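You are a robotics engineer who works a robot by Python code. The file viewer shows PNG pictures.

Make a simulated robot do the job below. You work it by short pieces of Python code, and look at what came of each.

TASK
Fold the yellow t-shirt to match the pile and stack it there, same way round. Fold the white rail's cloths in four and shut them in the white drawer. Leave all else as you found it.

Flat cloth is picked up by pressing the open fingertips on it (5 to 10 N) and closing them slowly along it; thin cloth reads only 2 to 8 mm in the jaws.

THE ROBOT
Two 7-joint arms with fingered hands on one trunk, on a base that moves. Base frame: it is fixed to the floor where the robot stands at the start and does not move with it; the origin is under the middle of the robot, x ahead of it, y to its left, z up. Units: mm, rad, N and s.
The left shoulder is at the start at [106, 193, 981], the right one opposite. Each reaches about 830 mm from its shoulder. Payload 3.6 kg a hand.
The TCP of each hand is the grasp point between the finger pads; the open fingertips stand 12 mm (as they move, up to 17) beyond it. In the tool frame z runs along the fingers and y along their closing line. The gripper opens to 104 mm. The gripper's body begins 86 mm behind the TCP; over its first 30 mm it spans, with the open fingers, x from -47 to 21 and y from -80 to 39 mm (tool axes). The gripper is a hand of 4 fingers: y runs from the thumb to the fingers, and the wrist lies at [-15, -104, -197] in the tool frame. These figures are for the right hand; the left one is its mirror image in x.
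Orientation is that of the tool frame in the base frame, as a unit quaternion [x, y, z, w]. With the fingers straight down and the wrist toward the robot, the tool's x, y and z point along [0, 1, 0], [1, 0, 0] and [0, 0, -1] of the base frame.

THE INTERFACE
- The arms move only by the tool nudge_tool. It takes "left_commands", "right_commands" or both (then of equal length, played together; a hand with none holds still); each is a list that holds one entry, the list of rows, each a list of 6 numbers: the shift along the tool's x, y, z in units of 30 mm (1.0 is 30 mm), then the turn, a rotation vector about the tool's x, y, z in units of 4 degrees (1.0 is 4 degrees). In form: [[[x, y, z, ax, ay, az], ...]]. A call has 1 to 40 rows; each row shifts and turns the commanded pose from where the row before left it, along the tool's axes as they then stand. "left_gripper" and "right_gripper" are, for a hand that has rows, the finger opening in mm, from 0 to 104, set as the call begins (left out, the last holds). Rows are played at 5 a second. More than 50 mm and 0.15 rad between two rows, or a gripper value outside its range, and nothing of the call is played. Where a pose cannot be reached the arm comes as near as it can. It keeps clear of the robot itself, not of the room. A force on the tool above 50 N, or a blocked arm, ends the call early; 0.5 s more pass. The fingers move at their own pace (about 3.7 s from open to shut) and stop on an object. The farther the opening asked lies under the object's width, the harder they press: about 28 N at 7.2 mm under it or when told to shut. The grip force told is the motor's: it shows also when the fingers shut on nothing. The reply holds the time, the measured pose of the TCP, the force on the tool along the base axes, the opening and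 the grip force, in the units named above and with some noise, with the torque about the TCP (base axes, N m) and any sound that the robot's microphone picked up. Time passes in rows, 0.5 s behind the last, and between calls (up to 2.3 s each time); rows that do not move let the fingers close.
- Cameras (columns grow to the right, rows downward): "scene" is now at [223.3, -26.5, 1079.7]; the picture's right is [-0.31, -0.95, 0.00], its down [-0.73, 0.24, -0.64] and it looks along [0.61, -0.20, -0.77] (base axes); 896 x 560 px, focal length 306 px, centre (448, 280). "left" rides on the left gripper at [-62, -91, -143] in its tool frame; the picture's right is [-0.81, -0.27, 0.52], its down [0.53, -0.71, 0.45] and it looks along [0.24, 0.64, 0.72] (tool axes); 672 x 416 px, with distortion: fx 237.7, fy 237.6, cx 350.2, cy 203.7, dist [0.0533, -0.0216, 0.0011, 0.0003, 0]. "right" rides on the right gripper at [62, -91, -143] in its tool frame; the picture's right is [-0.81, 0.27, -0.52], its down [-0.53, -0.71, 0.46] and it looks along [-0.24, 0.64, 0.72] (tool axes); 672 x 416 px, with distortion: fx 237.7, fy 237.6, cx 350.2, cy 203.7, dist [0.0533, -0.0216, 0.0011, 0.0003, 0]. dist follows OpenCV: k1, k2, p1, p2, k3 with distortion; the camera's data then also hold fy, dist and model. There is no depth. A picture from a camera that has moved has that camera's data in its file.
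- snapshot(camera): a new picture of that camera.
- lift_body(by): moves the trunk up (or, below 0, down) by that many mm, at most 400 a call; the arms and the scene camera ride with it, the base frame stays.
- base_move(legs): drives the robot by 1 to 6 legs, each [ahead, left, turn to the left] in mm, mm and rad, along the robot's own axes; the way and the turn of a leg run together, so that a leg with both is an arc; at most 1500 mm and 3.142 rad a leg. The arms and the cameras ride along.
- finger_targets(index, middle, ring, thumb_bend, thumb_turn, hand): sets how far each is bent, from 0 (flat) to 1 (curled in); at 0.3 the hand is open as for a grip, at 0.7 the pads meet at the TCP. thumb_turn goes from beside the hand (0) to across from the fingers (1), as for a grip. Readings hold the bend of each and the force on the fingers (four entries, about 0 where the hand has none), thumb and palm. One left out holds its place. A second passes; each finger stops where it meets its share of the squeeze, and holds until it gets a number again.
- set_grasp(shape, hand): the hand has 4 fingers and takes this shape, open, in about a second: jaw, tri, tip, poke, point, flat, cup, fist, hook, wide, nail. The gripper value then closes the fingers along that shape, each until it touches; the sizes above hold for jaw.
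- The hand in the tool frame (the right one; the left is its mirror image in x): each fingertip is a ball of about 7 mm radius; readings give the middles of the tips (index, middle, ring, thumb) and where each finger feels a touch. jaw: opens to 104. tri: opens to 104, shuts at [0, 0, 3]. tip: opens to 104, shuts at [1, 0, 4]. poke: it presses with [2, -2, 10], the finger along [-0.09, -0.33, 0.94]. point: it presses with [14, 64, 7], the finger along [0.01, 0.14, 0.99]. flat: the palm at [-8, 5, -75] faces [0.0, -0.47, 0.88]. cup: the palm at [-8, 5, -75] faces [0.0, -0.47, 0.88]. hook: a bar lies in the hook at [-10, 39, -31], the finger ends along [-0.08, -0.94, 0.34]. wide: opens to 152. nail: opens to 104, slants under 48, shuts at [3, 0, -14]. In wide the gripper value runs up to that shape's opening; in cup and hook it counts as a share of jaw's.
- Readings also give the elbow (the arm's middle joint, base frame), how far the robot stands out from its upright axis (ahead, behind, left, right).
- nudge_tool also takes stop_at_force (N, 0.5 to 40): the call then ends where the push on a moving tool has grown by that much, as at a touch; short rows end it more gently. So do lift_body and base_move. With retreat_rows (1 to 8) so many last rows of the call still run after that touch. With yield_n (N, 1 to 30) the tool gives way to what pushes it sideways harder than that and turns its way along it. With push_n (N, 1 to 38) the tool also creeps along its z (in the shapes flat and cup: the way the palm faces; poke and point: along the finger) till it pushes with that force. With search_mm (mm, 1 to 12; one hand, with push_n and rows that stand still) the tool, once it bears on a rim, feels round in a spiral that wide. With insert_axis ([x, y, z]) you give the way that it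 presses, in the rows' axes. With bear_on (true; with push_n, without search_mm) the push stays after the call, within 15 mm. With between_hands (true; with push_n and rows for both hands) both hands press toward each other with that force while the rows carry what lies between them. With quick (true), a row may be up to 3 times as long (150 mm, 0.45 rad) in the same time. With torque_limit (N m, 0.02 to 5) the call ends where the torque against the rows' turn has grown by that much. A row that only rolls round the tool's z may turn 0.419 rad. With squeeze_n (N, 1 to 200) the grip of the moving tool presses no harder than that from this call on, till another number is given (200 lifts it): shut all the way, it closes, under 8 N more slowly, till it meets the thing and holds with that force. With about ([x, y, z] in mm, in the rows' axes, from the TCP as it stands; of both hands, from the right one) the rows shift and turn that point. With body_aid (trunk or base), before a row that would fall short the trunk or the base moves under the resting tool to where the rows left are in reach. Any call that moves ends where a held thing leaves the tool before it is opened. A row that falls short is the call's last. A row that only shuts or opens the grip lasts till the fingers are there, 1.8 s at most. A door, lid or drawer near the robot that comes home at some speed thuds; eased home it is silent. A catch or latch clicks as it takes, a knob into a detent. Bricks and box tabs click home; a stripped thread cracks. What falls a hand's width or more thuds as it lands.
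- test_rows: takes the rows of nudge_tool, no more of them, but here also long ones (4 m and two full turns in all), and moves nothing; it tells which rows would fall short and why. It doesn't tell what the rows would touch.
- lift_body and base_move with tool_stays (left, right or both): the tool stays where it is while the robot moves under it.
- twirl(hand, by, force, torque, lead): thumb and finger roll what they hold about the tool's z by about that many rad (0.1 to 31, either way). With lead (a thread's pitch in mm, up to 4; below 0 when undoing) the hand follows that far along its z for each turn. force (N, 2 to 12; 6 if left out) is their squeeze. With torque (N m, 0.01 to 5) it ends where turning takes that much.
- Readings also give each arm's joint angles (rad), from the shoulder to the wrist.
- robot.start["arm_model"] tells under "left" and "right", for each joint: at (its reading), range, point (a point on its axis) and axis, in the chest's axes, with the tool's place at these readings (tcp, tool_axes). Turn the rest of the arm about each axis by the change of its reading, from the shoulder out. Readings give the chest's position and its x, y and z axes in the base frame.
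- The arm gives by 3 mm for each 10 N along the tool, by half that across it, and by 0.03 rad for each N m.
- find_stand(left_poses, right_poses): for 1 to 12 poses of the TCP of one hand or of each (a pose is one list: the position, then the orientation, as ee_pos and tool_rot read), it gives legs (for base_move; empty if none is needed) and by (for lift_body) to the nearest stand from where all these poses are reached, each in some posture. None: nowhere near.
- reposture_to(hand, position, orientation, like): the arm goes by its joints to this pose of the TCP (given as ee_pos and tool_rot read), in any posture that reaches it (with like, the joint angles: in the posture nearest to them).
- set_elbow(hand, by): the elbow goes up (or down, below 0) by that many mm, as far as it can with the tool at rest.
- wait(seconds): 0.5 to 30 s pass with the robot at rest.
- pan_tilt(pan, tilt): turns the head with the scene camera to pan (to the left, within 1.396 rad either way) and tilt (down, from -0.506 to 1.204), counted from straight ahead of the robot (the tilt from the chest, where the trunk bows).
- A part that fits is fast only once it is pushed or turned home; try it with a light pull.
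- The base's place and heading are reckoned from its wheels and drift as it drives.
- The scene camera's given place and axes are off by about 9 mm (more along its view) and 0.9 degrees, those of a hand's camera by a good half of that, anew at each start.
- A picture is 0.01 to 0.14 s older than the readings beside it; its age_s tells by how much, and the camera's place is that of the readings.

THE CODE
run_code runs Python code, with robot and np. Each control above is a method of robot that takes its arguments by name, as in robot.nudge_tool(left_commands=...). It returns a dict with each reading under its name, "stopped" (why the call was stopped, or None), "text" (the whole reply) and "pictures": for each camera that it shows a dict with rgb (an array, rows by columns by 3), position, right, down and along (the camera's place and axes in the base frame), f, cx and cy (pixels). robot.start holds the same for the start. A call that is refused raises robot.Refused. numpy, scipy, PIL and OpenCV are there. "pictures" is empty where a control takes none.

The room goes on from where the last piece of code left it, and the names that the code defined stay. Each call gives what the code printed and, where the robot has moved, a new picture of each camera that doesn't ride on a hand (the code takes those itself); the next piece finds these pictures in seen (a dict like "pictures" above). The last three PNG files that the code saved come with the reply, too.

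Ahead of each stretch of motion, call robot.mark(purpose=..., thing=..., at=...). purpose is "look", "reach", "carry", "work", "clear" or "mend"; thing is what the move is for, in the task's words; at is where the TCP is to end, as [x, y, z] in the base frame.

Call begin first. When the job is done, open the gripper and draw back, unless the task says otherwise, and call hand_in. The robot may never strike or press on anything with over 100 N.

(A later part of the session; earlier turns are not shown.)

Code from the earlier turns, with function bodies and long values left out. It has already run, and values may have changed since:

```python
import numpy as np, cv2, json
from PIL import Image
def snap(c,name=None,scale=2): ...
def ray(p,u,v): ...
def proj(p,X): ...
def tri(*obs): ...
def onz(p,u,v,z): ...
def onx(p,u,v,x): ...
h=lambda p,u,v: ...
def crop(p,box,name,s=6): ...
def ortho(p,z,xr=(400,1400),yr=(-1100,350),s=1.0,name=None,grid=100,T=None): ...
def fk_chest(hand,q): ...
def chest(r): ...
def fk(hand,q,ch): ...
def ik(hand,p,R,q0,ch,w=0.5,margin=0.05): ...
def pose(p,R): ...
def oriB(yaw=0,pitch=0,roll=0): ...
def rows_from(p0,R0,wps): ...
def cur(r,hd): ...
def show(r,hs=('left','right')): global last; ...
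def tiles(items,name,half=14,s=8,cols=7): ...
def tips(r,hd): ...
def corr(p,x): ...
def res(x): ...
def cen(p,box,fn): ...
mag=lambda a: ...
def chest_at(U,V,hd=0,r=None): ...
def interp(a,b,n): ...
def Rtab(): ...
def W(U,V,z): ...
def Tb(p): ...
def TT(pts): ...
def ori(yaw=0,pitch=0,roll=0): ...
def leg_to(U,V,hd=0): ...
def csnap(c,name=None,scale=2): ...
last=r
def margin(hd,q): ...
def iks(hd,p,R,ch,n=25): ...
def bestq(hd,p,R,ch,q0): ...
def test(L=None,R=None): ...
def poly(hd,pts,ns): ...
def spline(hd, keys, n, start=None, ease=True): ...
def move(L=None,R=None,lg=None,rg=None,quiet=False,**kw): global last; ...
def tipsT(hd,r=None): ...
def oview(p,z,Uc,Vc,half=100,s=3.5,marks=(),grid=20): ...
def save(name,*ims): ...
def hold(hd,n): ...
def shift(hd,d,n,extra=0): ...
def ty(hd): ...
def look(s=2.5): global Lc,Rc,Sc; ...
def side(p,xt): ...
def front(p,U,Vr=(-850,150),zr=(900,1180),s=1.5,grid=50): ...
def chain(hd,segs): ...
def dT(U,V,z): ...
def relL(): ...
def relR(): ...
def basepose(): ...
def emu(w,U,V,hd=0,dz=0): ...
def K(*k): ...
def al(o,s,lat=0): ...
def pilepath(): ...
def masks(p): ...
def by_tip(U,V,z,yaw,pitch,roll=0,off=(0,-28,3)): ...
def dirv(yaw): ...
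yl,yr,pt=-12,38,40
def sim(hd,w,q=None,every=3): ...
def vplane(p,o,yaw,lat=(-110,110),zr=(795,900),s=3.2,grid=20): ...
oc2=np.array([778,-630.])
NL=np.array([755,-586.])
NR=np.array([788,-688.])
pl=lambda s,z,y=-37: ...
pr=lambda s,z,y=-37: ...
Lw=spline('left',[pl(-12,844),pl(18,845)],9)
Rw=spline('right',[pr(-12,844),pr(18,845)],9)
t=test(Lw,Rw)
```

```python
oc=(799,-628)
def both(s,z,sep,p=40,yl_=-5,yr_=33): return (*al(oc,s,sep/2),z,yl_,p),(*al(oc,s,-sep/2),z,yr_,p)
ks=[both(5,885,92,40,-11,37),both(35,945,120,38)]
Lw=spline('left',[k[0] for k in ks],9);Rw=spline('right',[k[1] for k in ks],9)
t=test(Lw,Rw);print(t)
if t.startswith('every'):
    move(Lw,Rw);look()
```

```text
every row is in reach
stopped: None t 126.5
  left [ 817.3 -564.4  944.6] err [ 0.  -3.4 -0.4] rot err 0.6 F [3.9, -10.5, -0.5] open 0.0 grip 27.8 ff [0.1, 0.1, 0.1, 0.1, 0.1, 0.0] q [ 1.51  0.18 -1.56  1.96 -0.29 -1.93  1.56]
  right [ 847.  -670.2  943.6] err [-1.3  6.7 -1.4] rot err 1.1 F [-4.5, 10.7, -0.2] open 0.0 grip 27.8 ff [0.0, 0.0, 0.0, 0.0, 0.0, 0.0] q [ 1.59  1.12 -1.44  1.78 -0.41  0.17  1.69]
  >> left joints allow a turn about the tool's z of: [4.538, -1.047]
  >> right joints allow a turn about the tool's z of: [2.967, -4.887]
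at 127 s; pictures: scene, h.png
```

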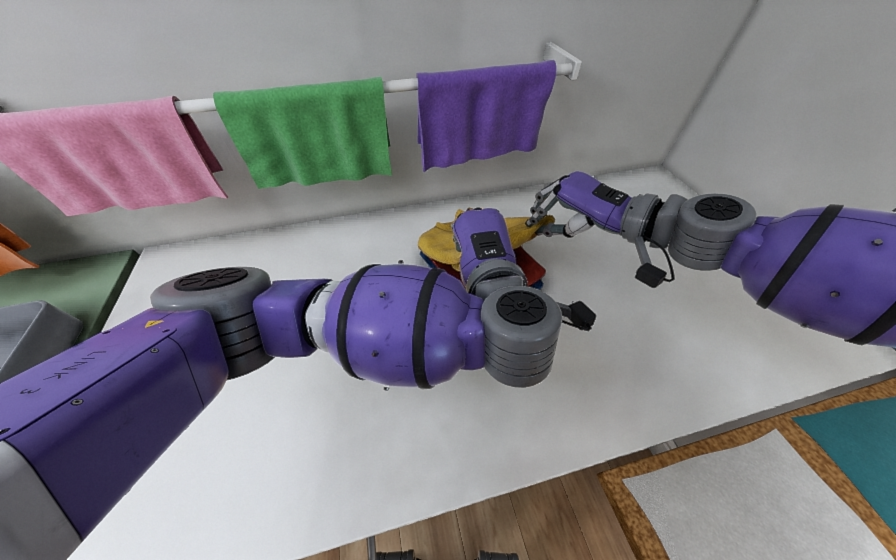

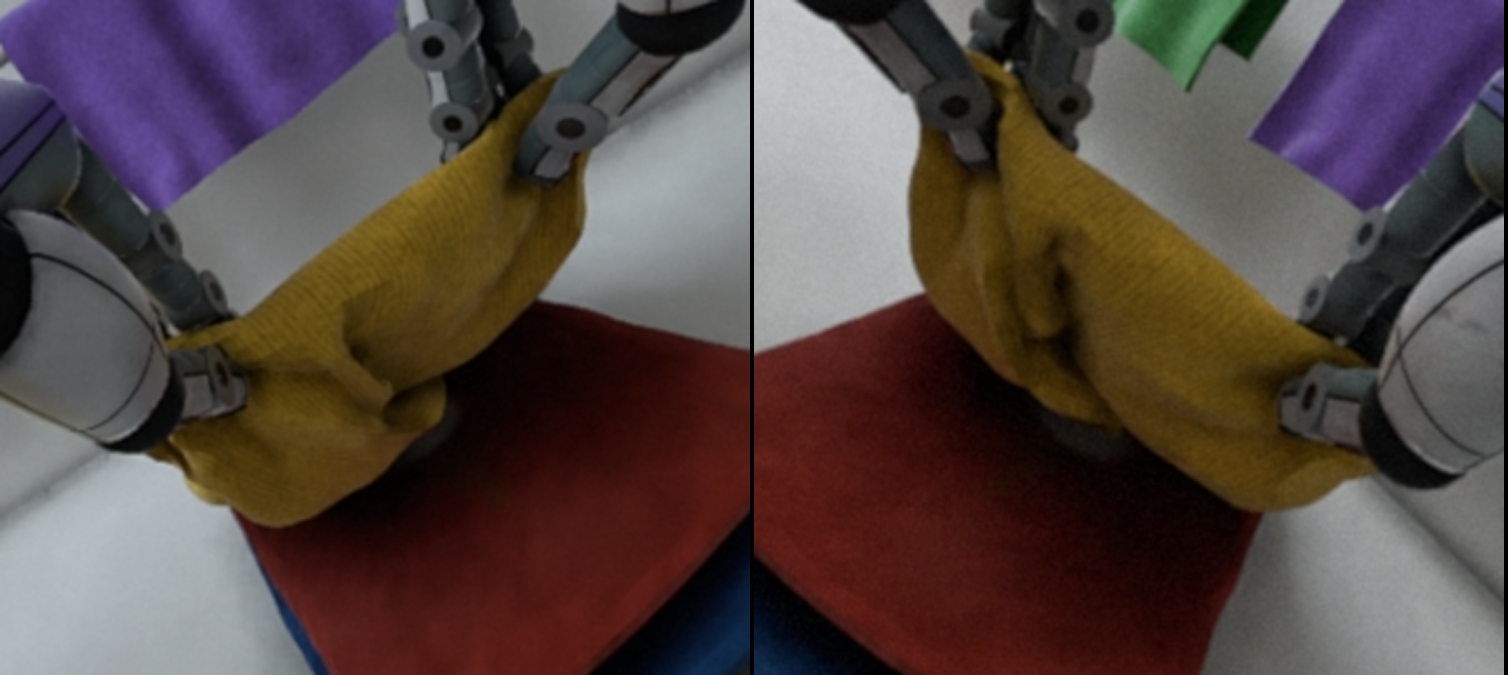

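```python
CMD={'left':Lw[-1],'right':Rw[-1]}
def movec(L=None,R=None,lg=None,rg=None,**kw):
    # like move, but rows start from the tracked commanded pose
    global last
    a={}
    if L is not None: a['left_commands']=[rows_from(*CMD['left'],L)]
    if R is not None: a['right_commands']=[rows_from(*CMD['right'],R)]
    t=robot.test_rows(**a)['text']
    if not t.startswith('every'): print('NOT RUN:',t[:600]);return None
    if lg is not None: a['left_gripper']=float(lg)
    if rg is not None: a['right_gripper']=float(rg)
    r=robot.nudge_tool(**a,**kw);last=r;print('stopped:',r['stopped'],'t',r['time'])
    for hd,w in (('left',L),('right',R)):
        if w is not None:
            CMD[hd]=w[-1] if r['stopped'] is None else cur(r,hd)
            print(' ',hd,Tb(r[hd+'_ee_pos']),'err',(Tb(r[hd+'_ee_pos'])-Tb(w[-1][0])).round(1),'F',r[hd+'_contact_force'],'open',r[hd+'_opening'],'grip',r[hd+'_grasp_force'],'q',np.round(r[hd+'_joint angles'],2))
    for l in r['text'].split('\n'):
        if not l.startswith(('left','right','time','trunk','robot x','stands','chest','head')): print('  >>',l)
    return r
ks=[both(55,975,106,36),both(100,1040,105,32),both(140,1100,105,28)]
Lw=spline('left',[k[0] for k in ks],14,start=CMD['left']);Rw=spline('right',[k[1] for k in ks],14,start=CMD['right'])
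movec(Lw,Rw);look()
Image.fromarray(np.hstack([Lc['rgb'],Rc['rgb']])).save('lr.png')
crop(Sc,(370,60,600,330),'c1',4)
```

```text
stopped: None t 129.9
  left [ 920.5 -542.  1098.2] err [-0.1 -0.9 -1.8] F [1.1, -3.3, -0.3] open 0.0 grip 28.1 q [ 1.79  0.25 -1.12  1.82  0.21 -1.81  1.21]
  right [ 947.4 -640.  1099.6] err [-0.4  2.5 -0.4] F [-1.8, 3.5, -0.9] open 0.0 grip 28.1 q [ 2.53  0.7  -2.19  1.47 -0.36  0.3   2.26]
at 130 s; pictures: scene, h.png, lr.png, c1.png
```

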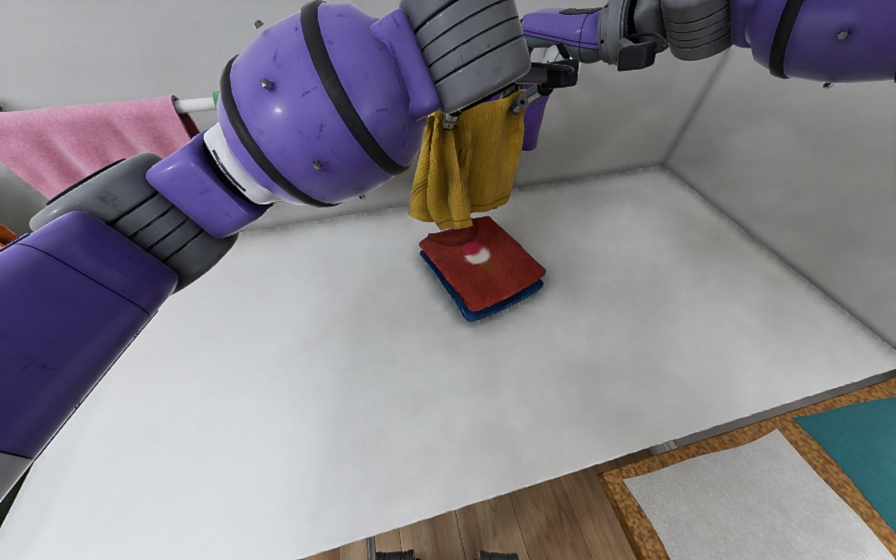

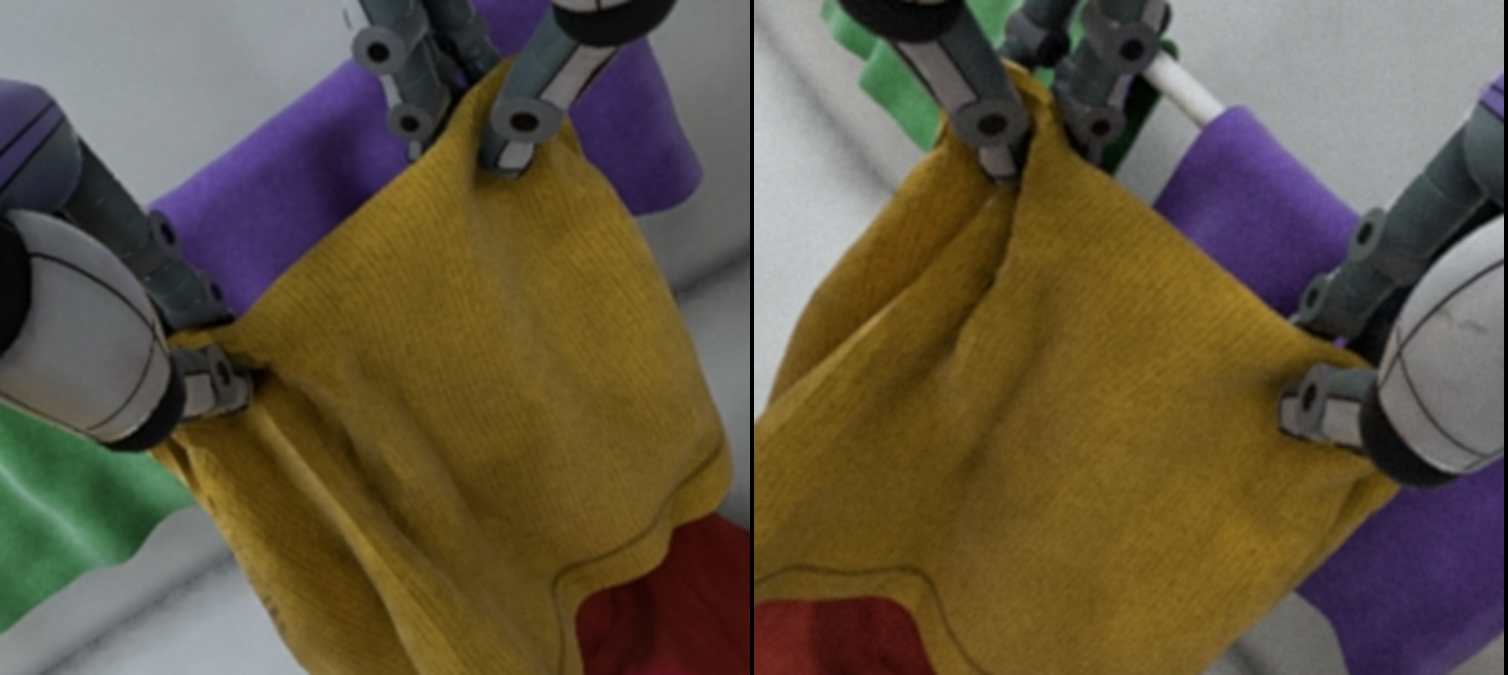

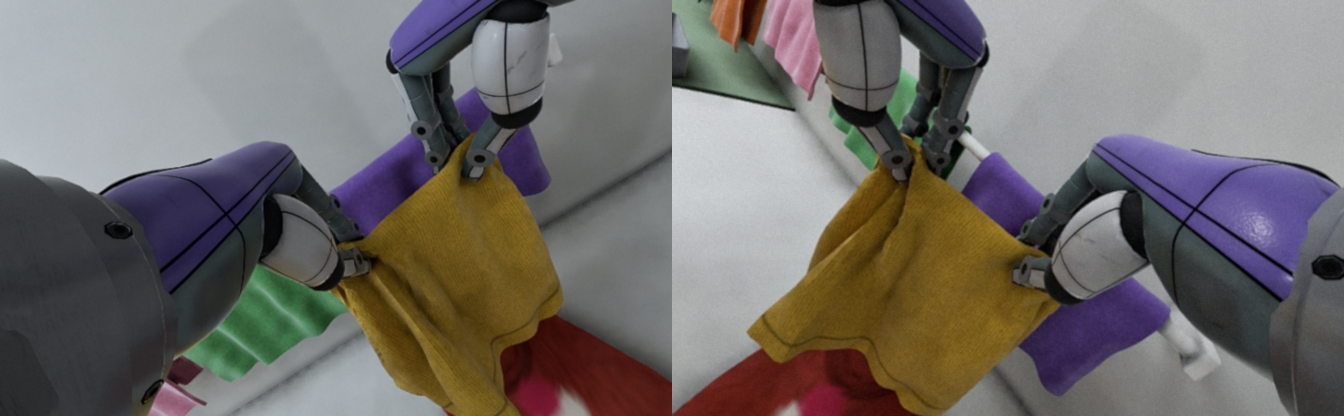

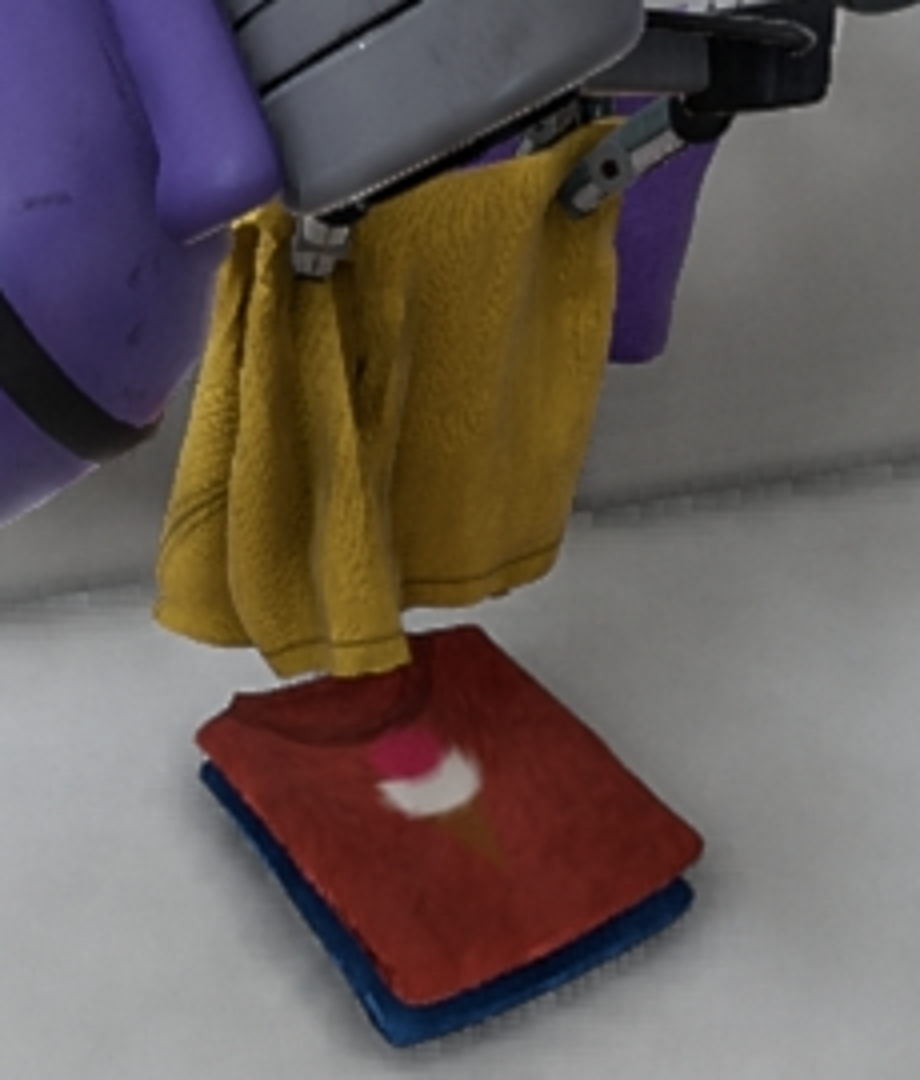

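```python
oc3=np.array([945,-590.])
a=ortho(Sc,837,xr=(720,1040),yr=(-780,-450),s=2,T=TT,grid=50)
b=vplane(Sc,oc3,15,lat=(-140,140),zr=(830,1140),s=2,grid=50)
save('o0',a,b)
for nm,obs in [('hem ridge corner',[(Sc,473,226),(Rc,117,359)]),('hem left',[(Sc,440,229),(Rc,76,335)]),('hem right',[(Sc,508,202),(Lc,562,303)])]:
    X,e=tri(*obs);print(nm,Tb(X),e)
```

```text
hem ridge corner [ 869.3 -573.7  936.7] [1.2, 1.2]
hem left [ 868.3 -527.7  929.4] [13.2, 13.2]
hem right [ 920.4 -657.7  931.1] [0.8, 0.8]
at 130 s; pictures: o0.png
```

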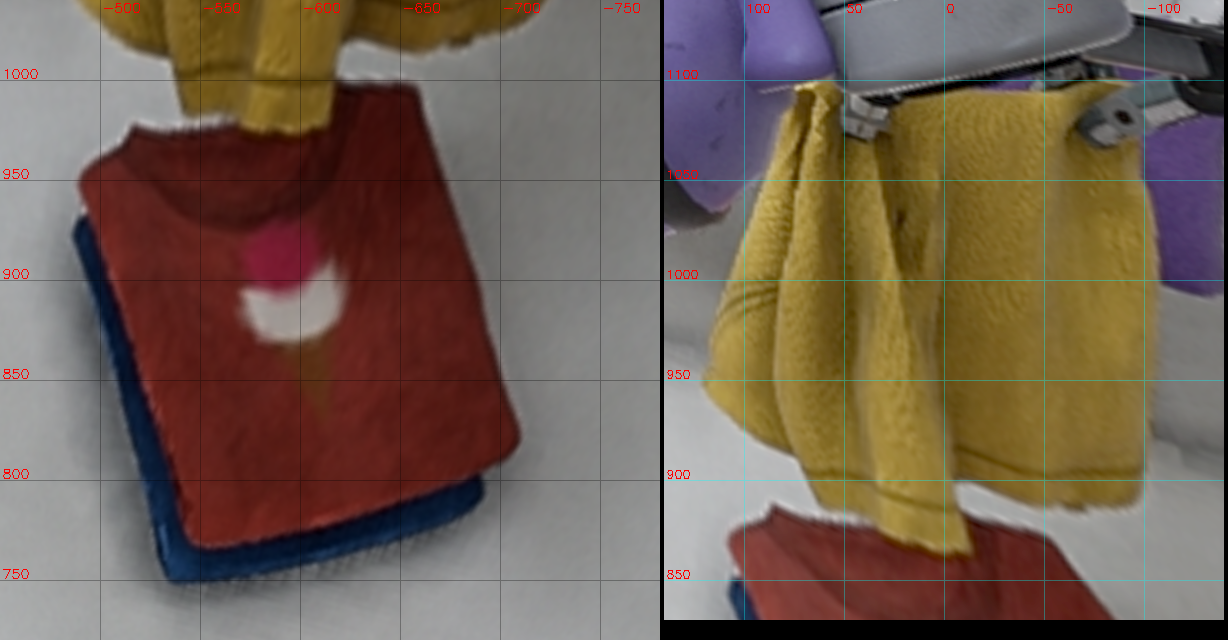

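```python
oc=(808,-624)
ks=[both(165,1075,104,40,-3,33),both(190,1040,104,50,0,35)]
Lw=spline('left',[k[0] for k in ks],9,start=CMD['left']);Rw=spline('right',[k[1] for k in ks],9,start=CMD['right'])
print(np.round(ks[-1]))
if movec(Lw,Rw):
    look()
    Image.fromarray(np.hstack([Lc['rgb'],Rc['rgb']])).save('lr.png')
    crop(Sc,(370,60,600,330),'c1',4)
```

```text
[[ 978. -525. 1040.    0.   50.]
 [1005. -625. 1040.   35.   50.]]
stopped: None t 132.9
  left [ 977.1 -525.  1038.1] err [-1.  -0.4 -1.9] F [1.4, -3.4, -0.3] open 0.0 grip 27.9 q [ 1.66  0.32 -1.38  1.72 -0.3  -1.6   1.47]
  right [1004.8 -622.9 1039.9] err [-0.2  2.2 -0.1] F [-1.3, 4.0, -0.8] open 0.0 grip 28.5 q [ 1.75  0.65 -1.34  1.22 -0.3   0.33  1.62]
at 133 s; pictures: scene, h.png, lr.png, c1.png
```

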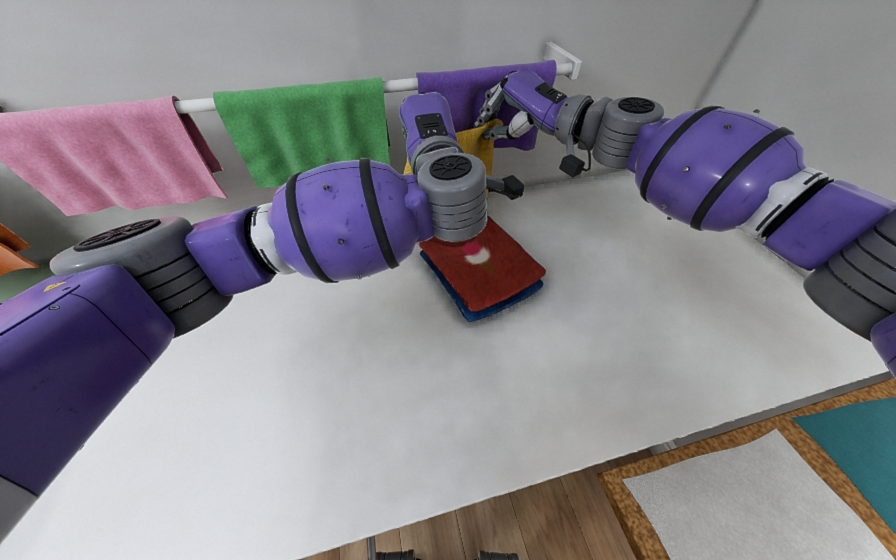

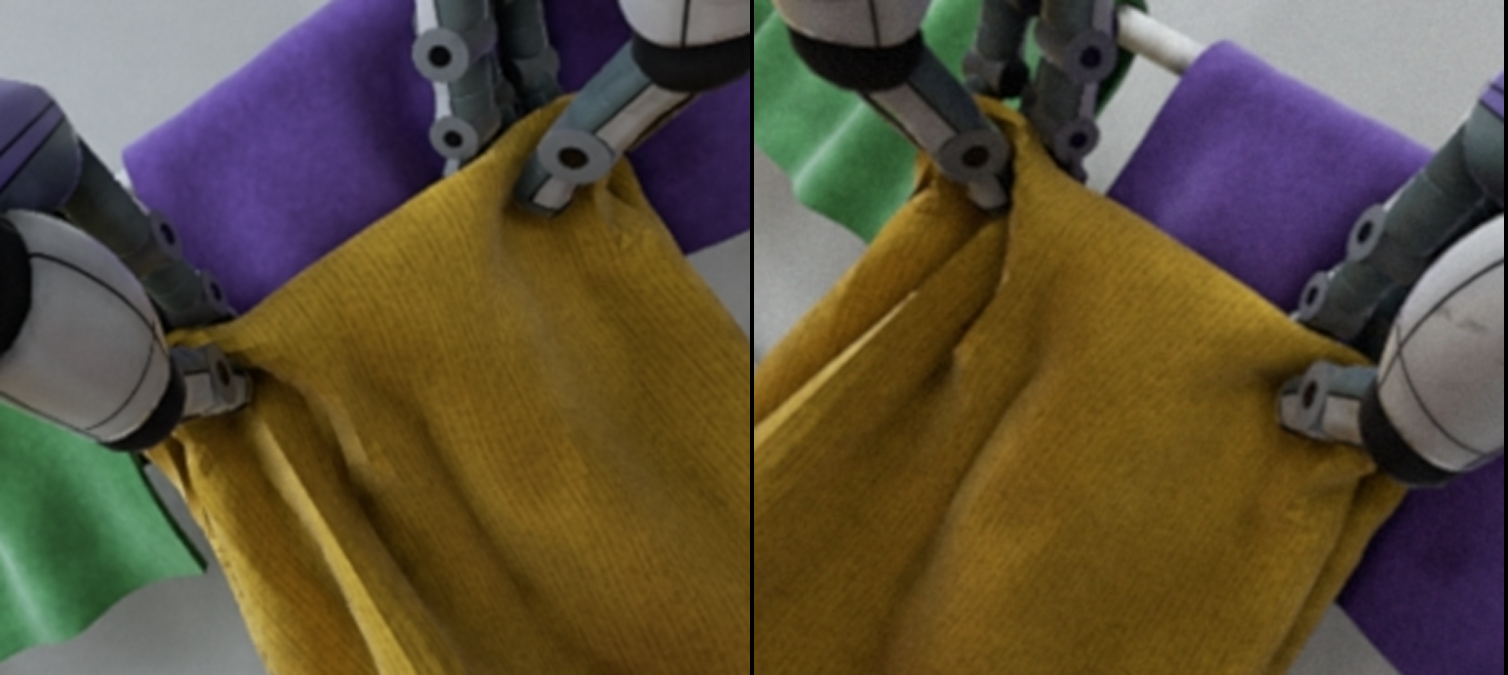

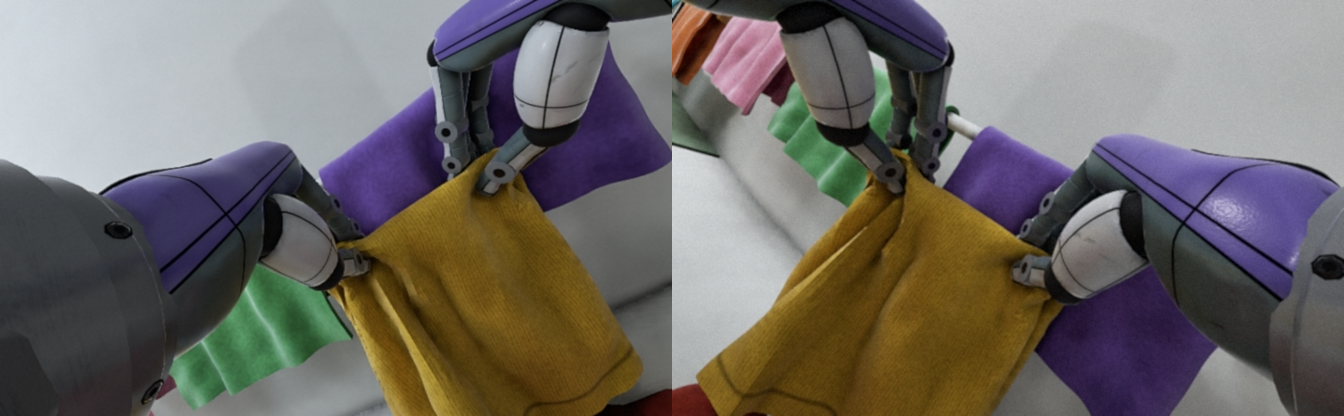

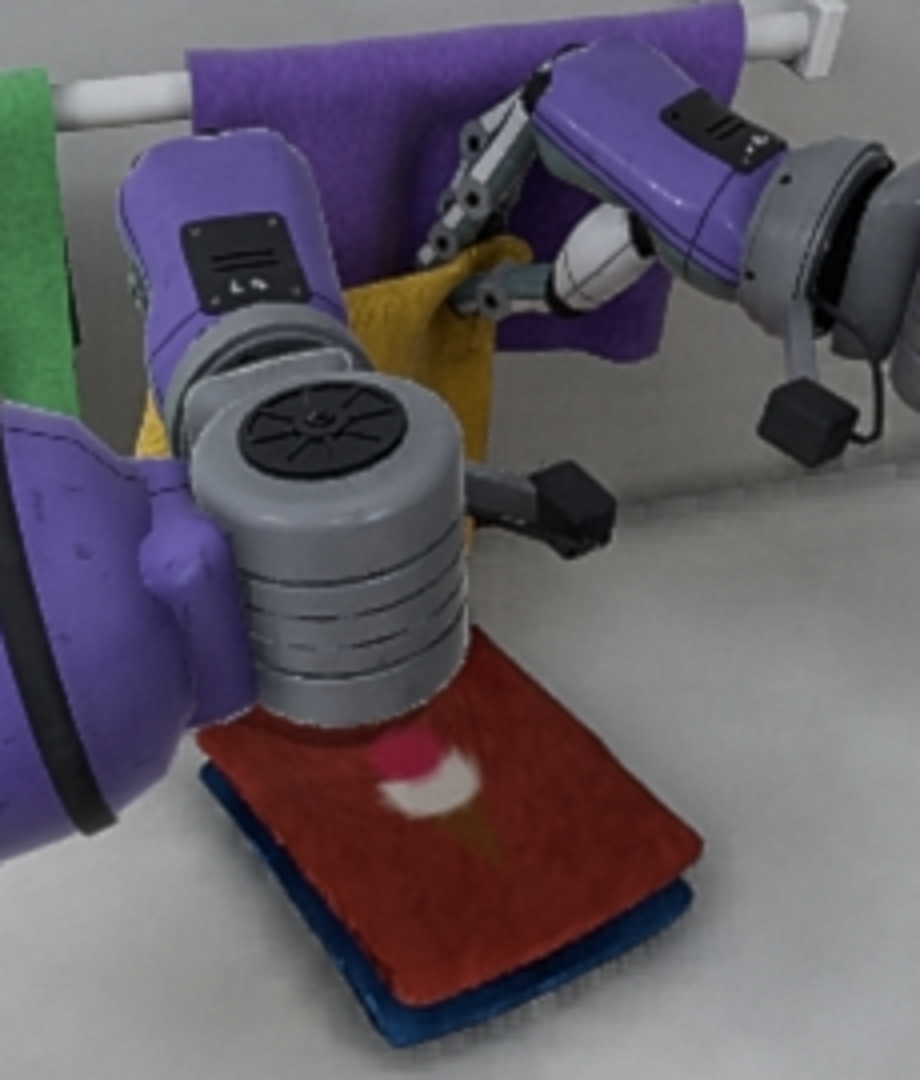

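```python
robot.mark(purpose="carry", thing="folded yellow t-shirt onto the pile", at=W(*both(0,866,104)[0][:3]).tolist())
def both(s,z,sep,p=40,yl_=-5,yr_=33,lat=0): return (*al(oc,s,lat+sep/2),z,yl_,p),(*al(oc,s,lat-sep/2),z,yr_,p)
ks=[both(186,1008,104,50,0,35,6),both(142,982,104,48,-1,35,5),both(82,943,104,46,-3,35,2),both(30,900,104,43,-5,35),both(0,867,104,40,-6,35)]
Lw=spline('left',[k[0] for k in ks],20,start=CMD['left']);Rw=spline('right',[k[1] for k in ks],20,start=CMD['right'])
if movec(Lw,Rw):
    look()
    crop(Sc,(390,180,590,340),'c1',5)
    Image.fromarray(np.hstack([Lc['rgb'],Rc['rgb']])).save('lr.png')
```

```text
stopped: None t 138.0
  left [ 794.7 -574.3  866.9] err [ 0.2 -0.5 -0.1] F [1.7, -2.7, 1.8] open 0.0 grip 28.4 q [ 1.28  0.14 -1.6   1.8  -0.55 -1.82  1.59]
  right [ 822.2 -671.8  867.4] err [0.7 2.4 0.4] F [-0.6, 3.5, 0.8] open 0.0 grip 28.2 q [ 1.15  1.05 -1.11  1.69 -0.25  0.28  1.3 ]
at 138 s; pictures: scene, h.png, c1.png, lr.png
```

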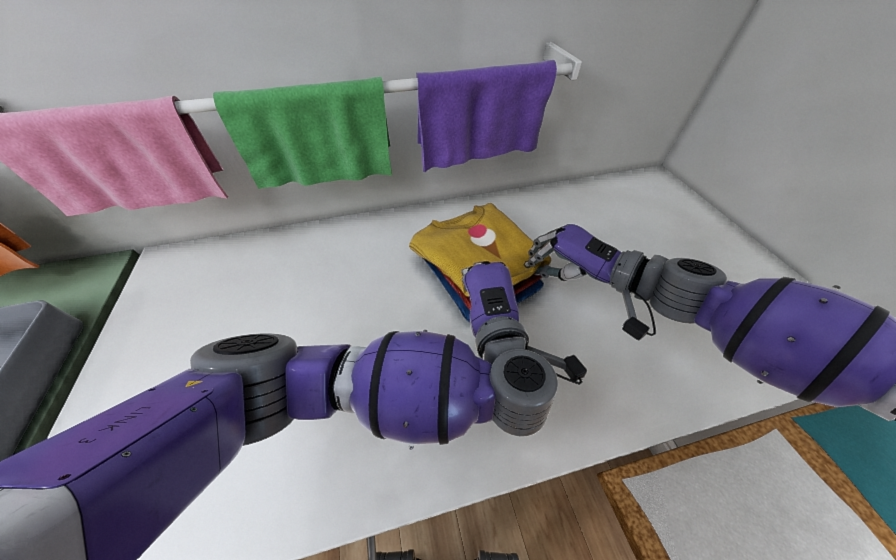

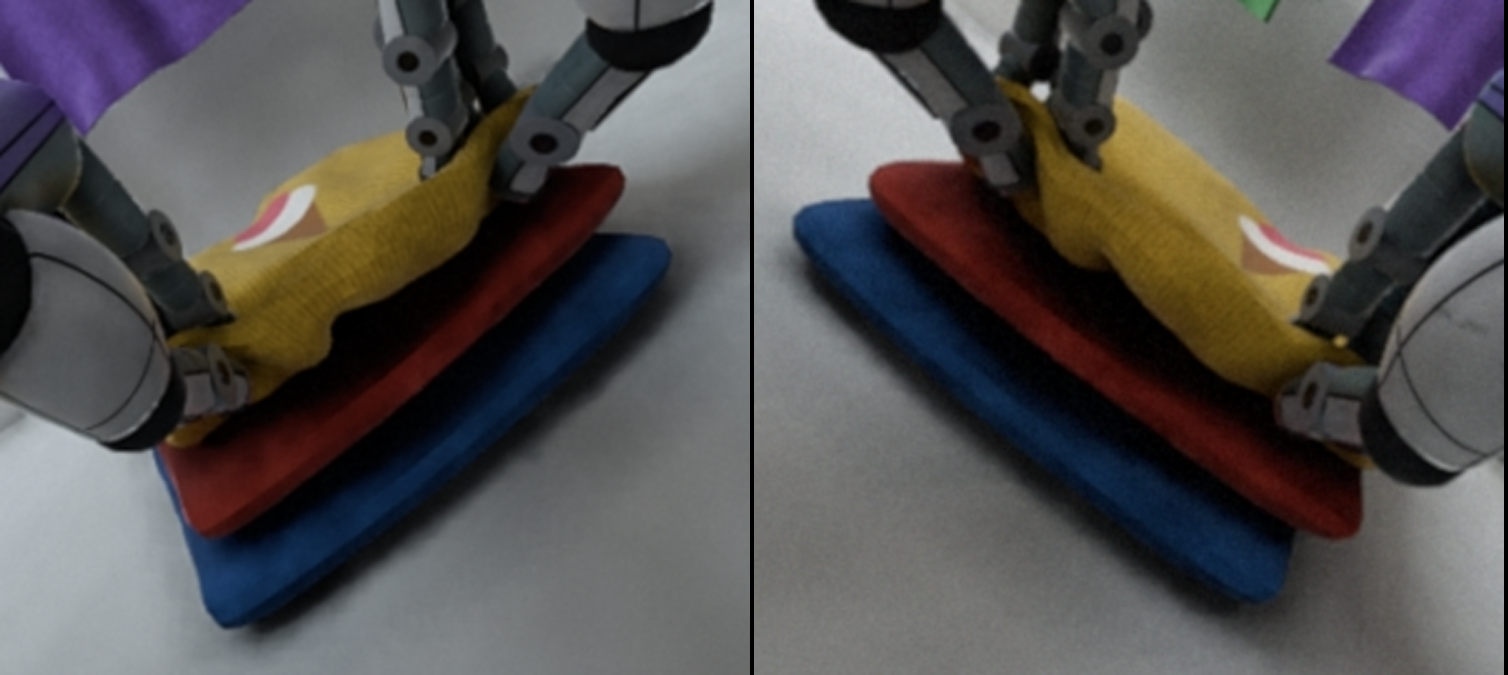

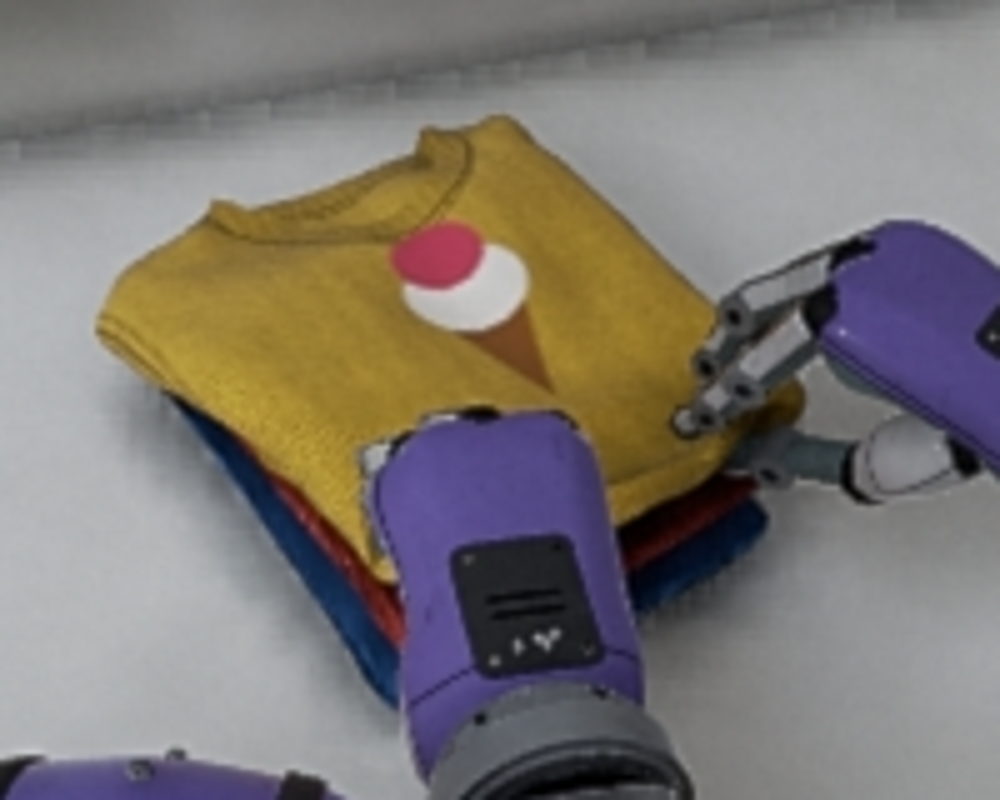

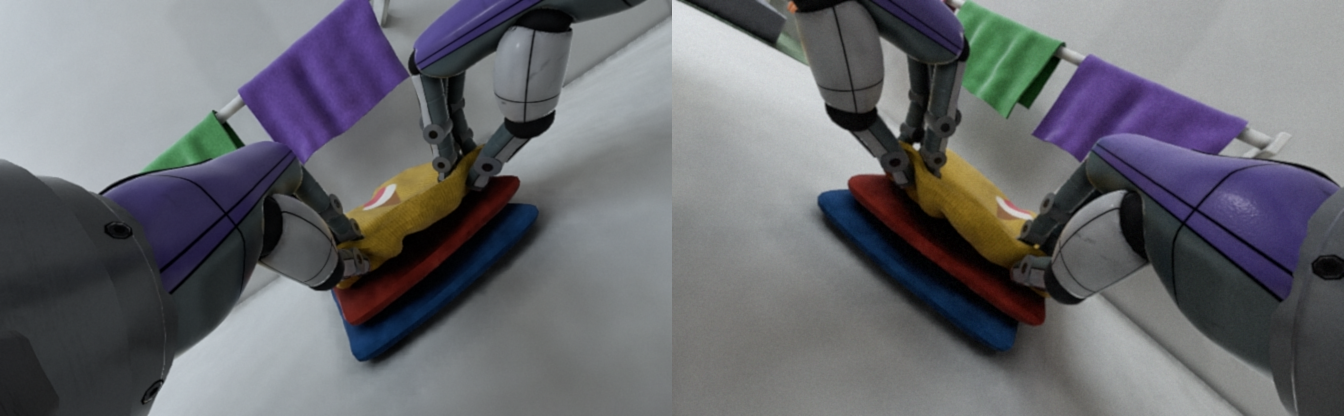

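```python
red=np.array([(766,-545),(815,-710),(998,-658),(955,-490)],float)
def outline(im,xr,yr,s,P_,col=(255,0,0)):
    q=np.array([[(yr[1]-v)*s,(xr[1]-u)*s] for u,v in P_]).astype(np.int32);cv2.polylines(im,[q],True,col,1);return im
xr,yr=(720,1040),(-760,-420)
save('o0',*[outline(ortho(Sc,z,xr=xr,yr=yr,s=2,T=TT,grid=50),xr,yr,2,red) for z in (855,870)])
```

```text
at 138 s; pictures: o0.png
```

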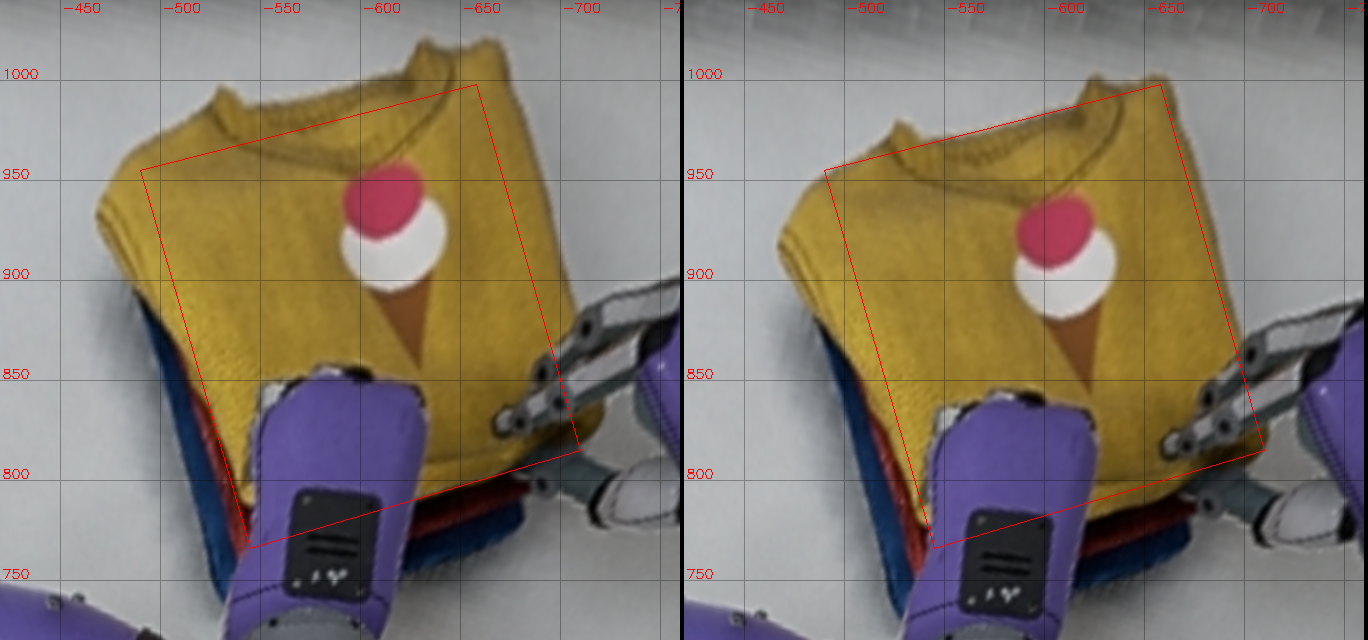

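```python
robot.mark(purpose="clear", thing="folded yellow t-shirt on the pile", at=W(800,-420,930).tolist())
pL=np.array(ks[-1][0][:2]);pR=np.array(ks[-1][1][:2])
Lw=spline('left',[(*(pL-dirv(-6)*4),874,-6,40)],5,start=CMD['left'],ease=False)
Rw=spline('right',[(*(pR-dirv(35)*4),874,35,40)],5,start=CMD['right'],ease=False)
Lw+=spline('left',[(*(pL-dirv(-6)*40),890,-8,40),(745,-530,925,-25,35),(810,-420,935,-60,28)],15,start=Lw[-1])
Rw+=spline('right',[(*(pR-dirv(35)*40),890,35,40),(760,-730,930,32,40),(760,-790,975,30,42)],15,start=Rw[-1])
if movec(Lw,Rw,lg=50,rg=50):
    look()
    Image.fromarray(np.hstack([Lc['rgb'],Rc['rgb']])).save('lr.png')
    save('o0',outline(ortho(Sc,865,xr=xr,yr=yr,s=2,T=TT,grid=50),xr,yr,2,red),outline(ortho(Lc,865,xr=xr,yr=yr,s=2,T=TT,grid=50),xr,yr,2,red))
    crop(Sc,(390,180,590,340),'c1',5)
```

```text
stopped: None t 143.2
  left [ 809.1 -419.1  933.8] err [-0.9  0.9 -1.2] F [-0.2, 0.2, 0.2] open 50.4 grip 0.1 q [ 1.49  1.18 -1.38  2.27  0.48 -0.43  0.8 ]
  right [ 761.2 -789.8  974.8] err [ 1.2  0.2 -0.2] F [-0.3, 0.1, -0.2] open 50.6 grip 0.1 q [ 1.02  1.46 -0.86  1.79 -0.03  0.47  1.32]
at 143 s; pictures: scene, lr.png, o0.png, c1.png
```

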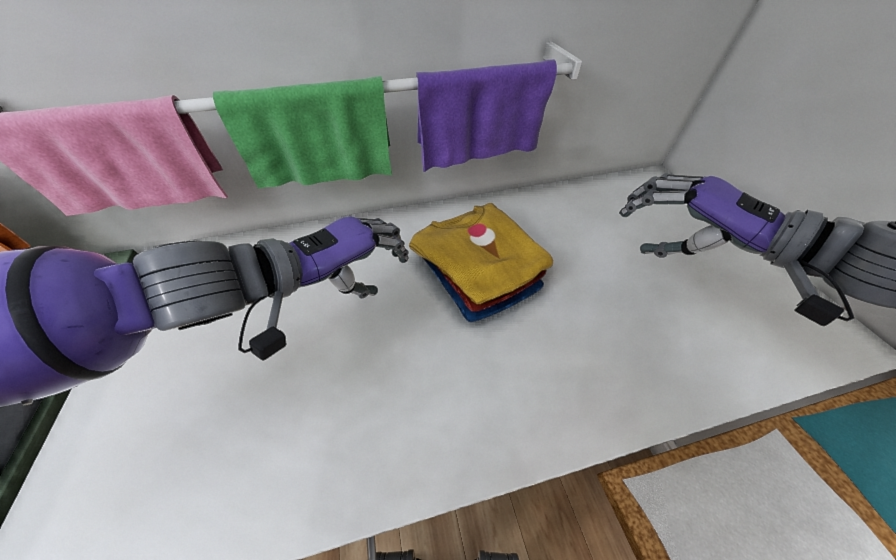

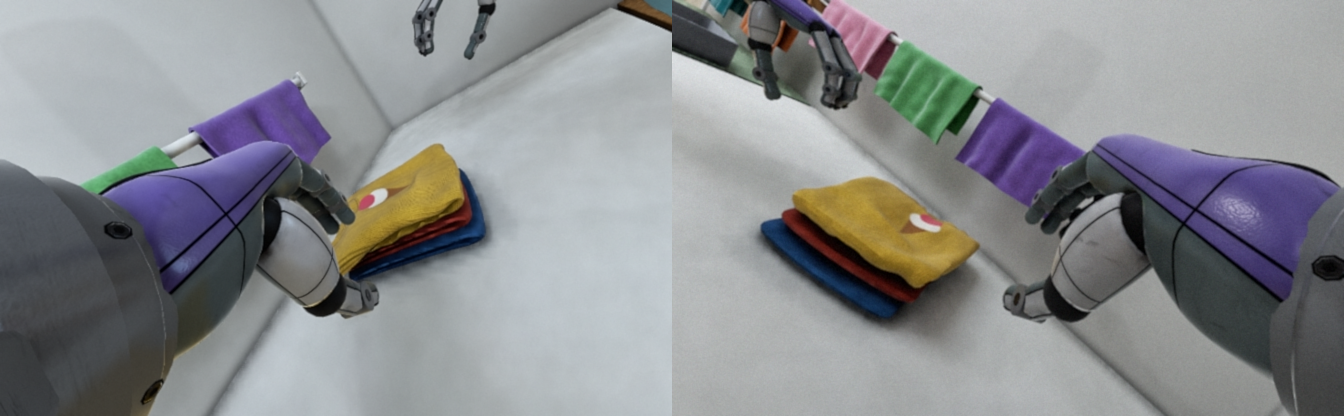

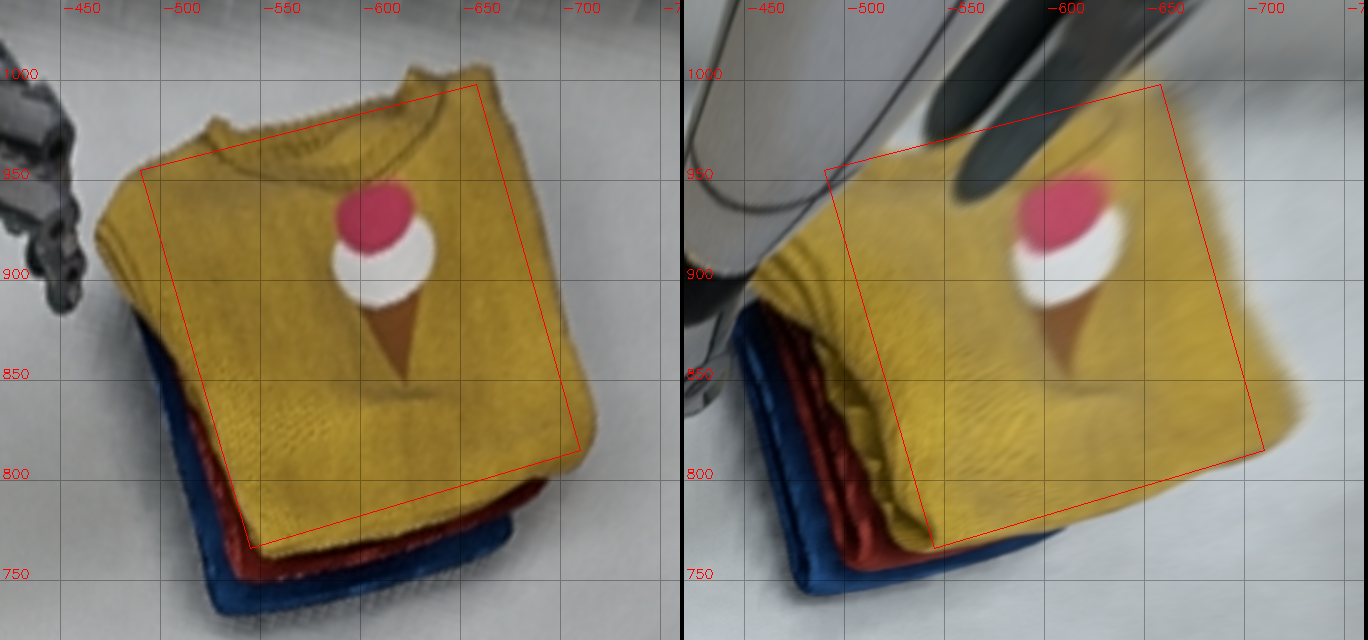

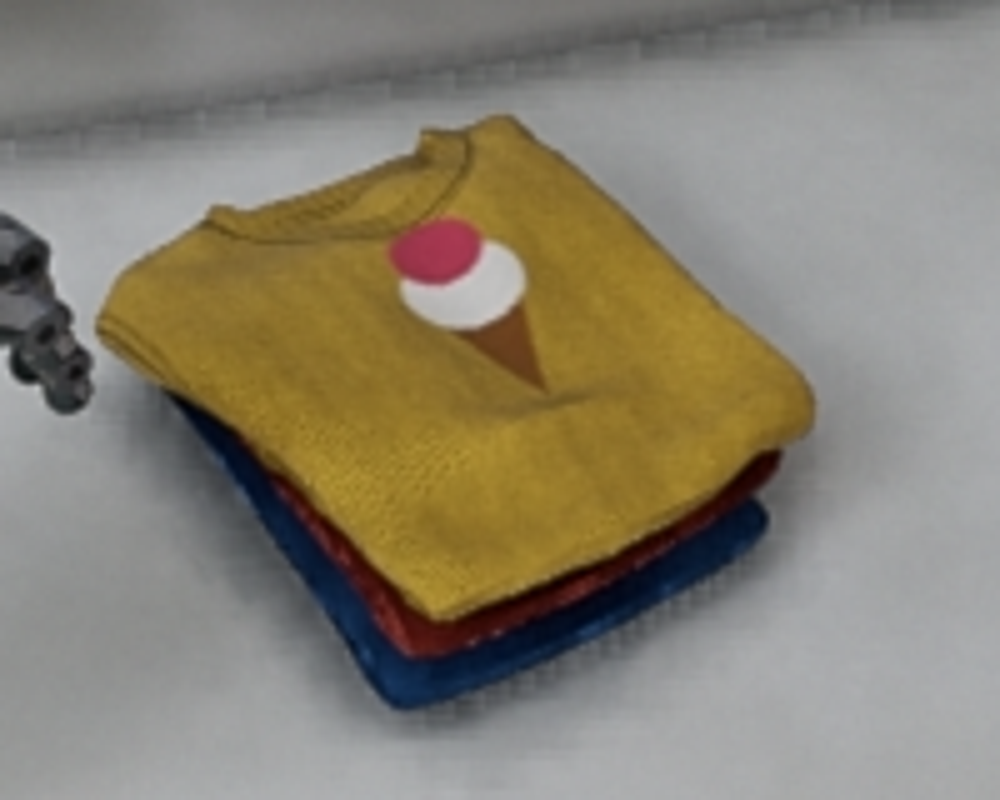

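```python
robot.mark(purpose="work", thing="yellow t-shirt, tuck the left shoulder in", at=W(*by_tip(930,-498,846,-74,42,off=(0,-33,3))[:3]).tolist())
tk=lambda s,z:by_tip(*(np.array([917,-454.])+dirv(-74)*s),z,-74,42,off=(0,-33,3))
Lw=spline('left',[(875,-430,915,-70,38),tk(-8,846)],8,start=CMD['left'])
if movec(Lw):
    look();print(tipsT('left'))
    save('c2',cv2.resize(Lc['rgb'][130:380,270:600],None,fx=4,fy=4,interpolation=cv2.INTER_CUBIC))
    crop(Sc,(350,180,570,340),'c1',5)
```

```text
stopped: None t 145.4
  left [ 920.1 -467.6  868.1] err [-0.9  0.4 -2.2] F [-0.2, 0.4, -0.1] open 50.4 grip 0.1 q [ 1.74  0.81 -1.87  1.44  0.63  0.45  0.66]
[[ 921.6 -494.4  885.8]
 [ 938.4 -489.6  886. ]
 [ 953.6 -483.5  890.6]
 [ 913.2 -445.8  843.3]]
at 145 s; pictures: scene, h.png, c2.png, c1.png
```

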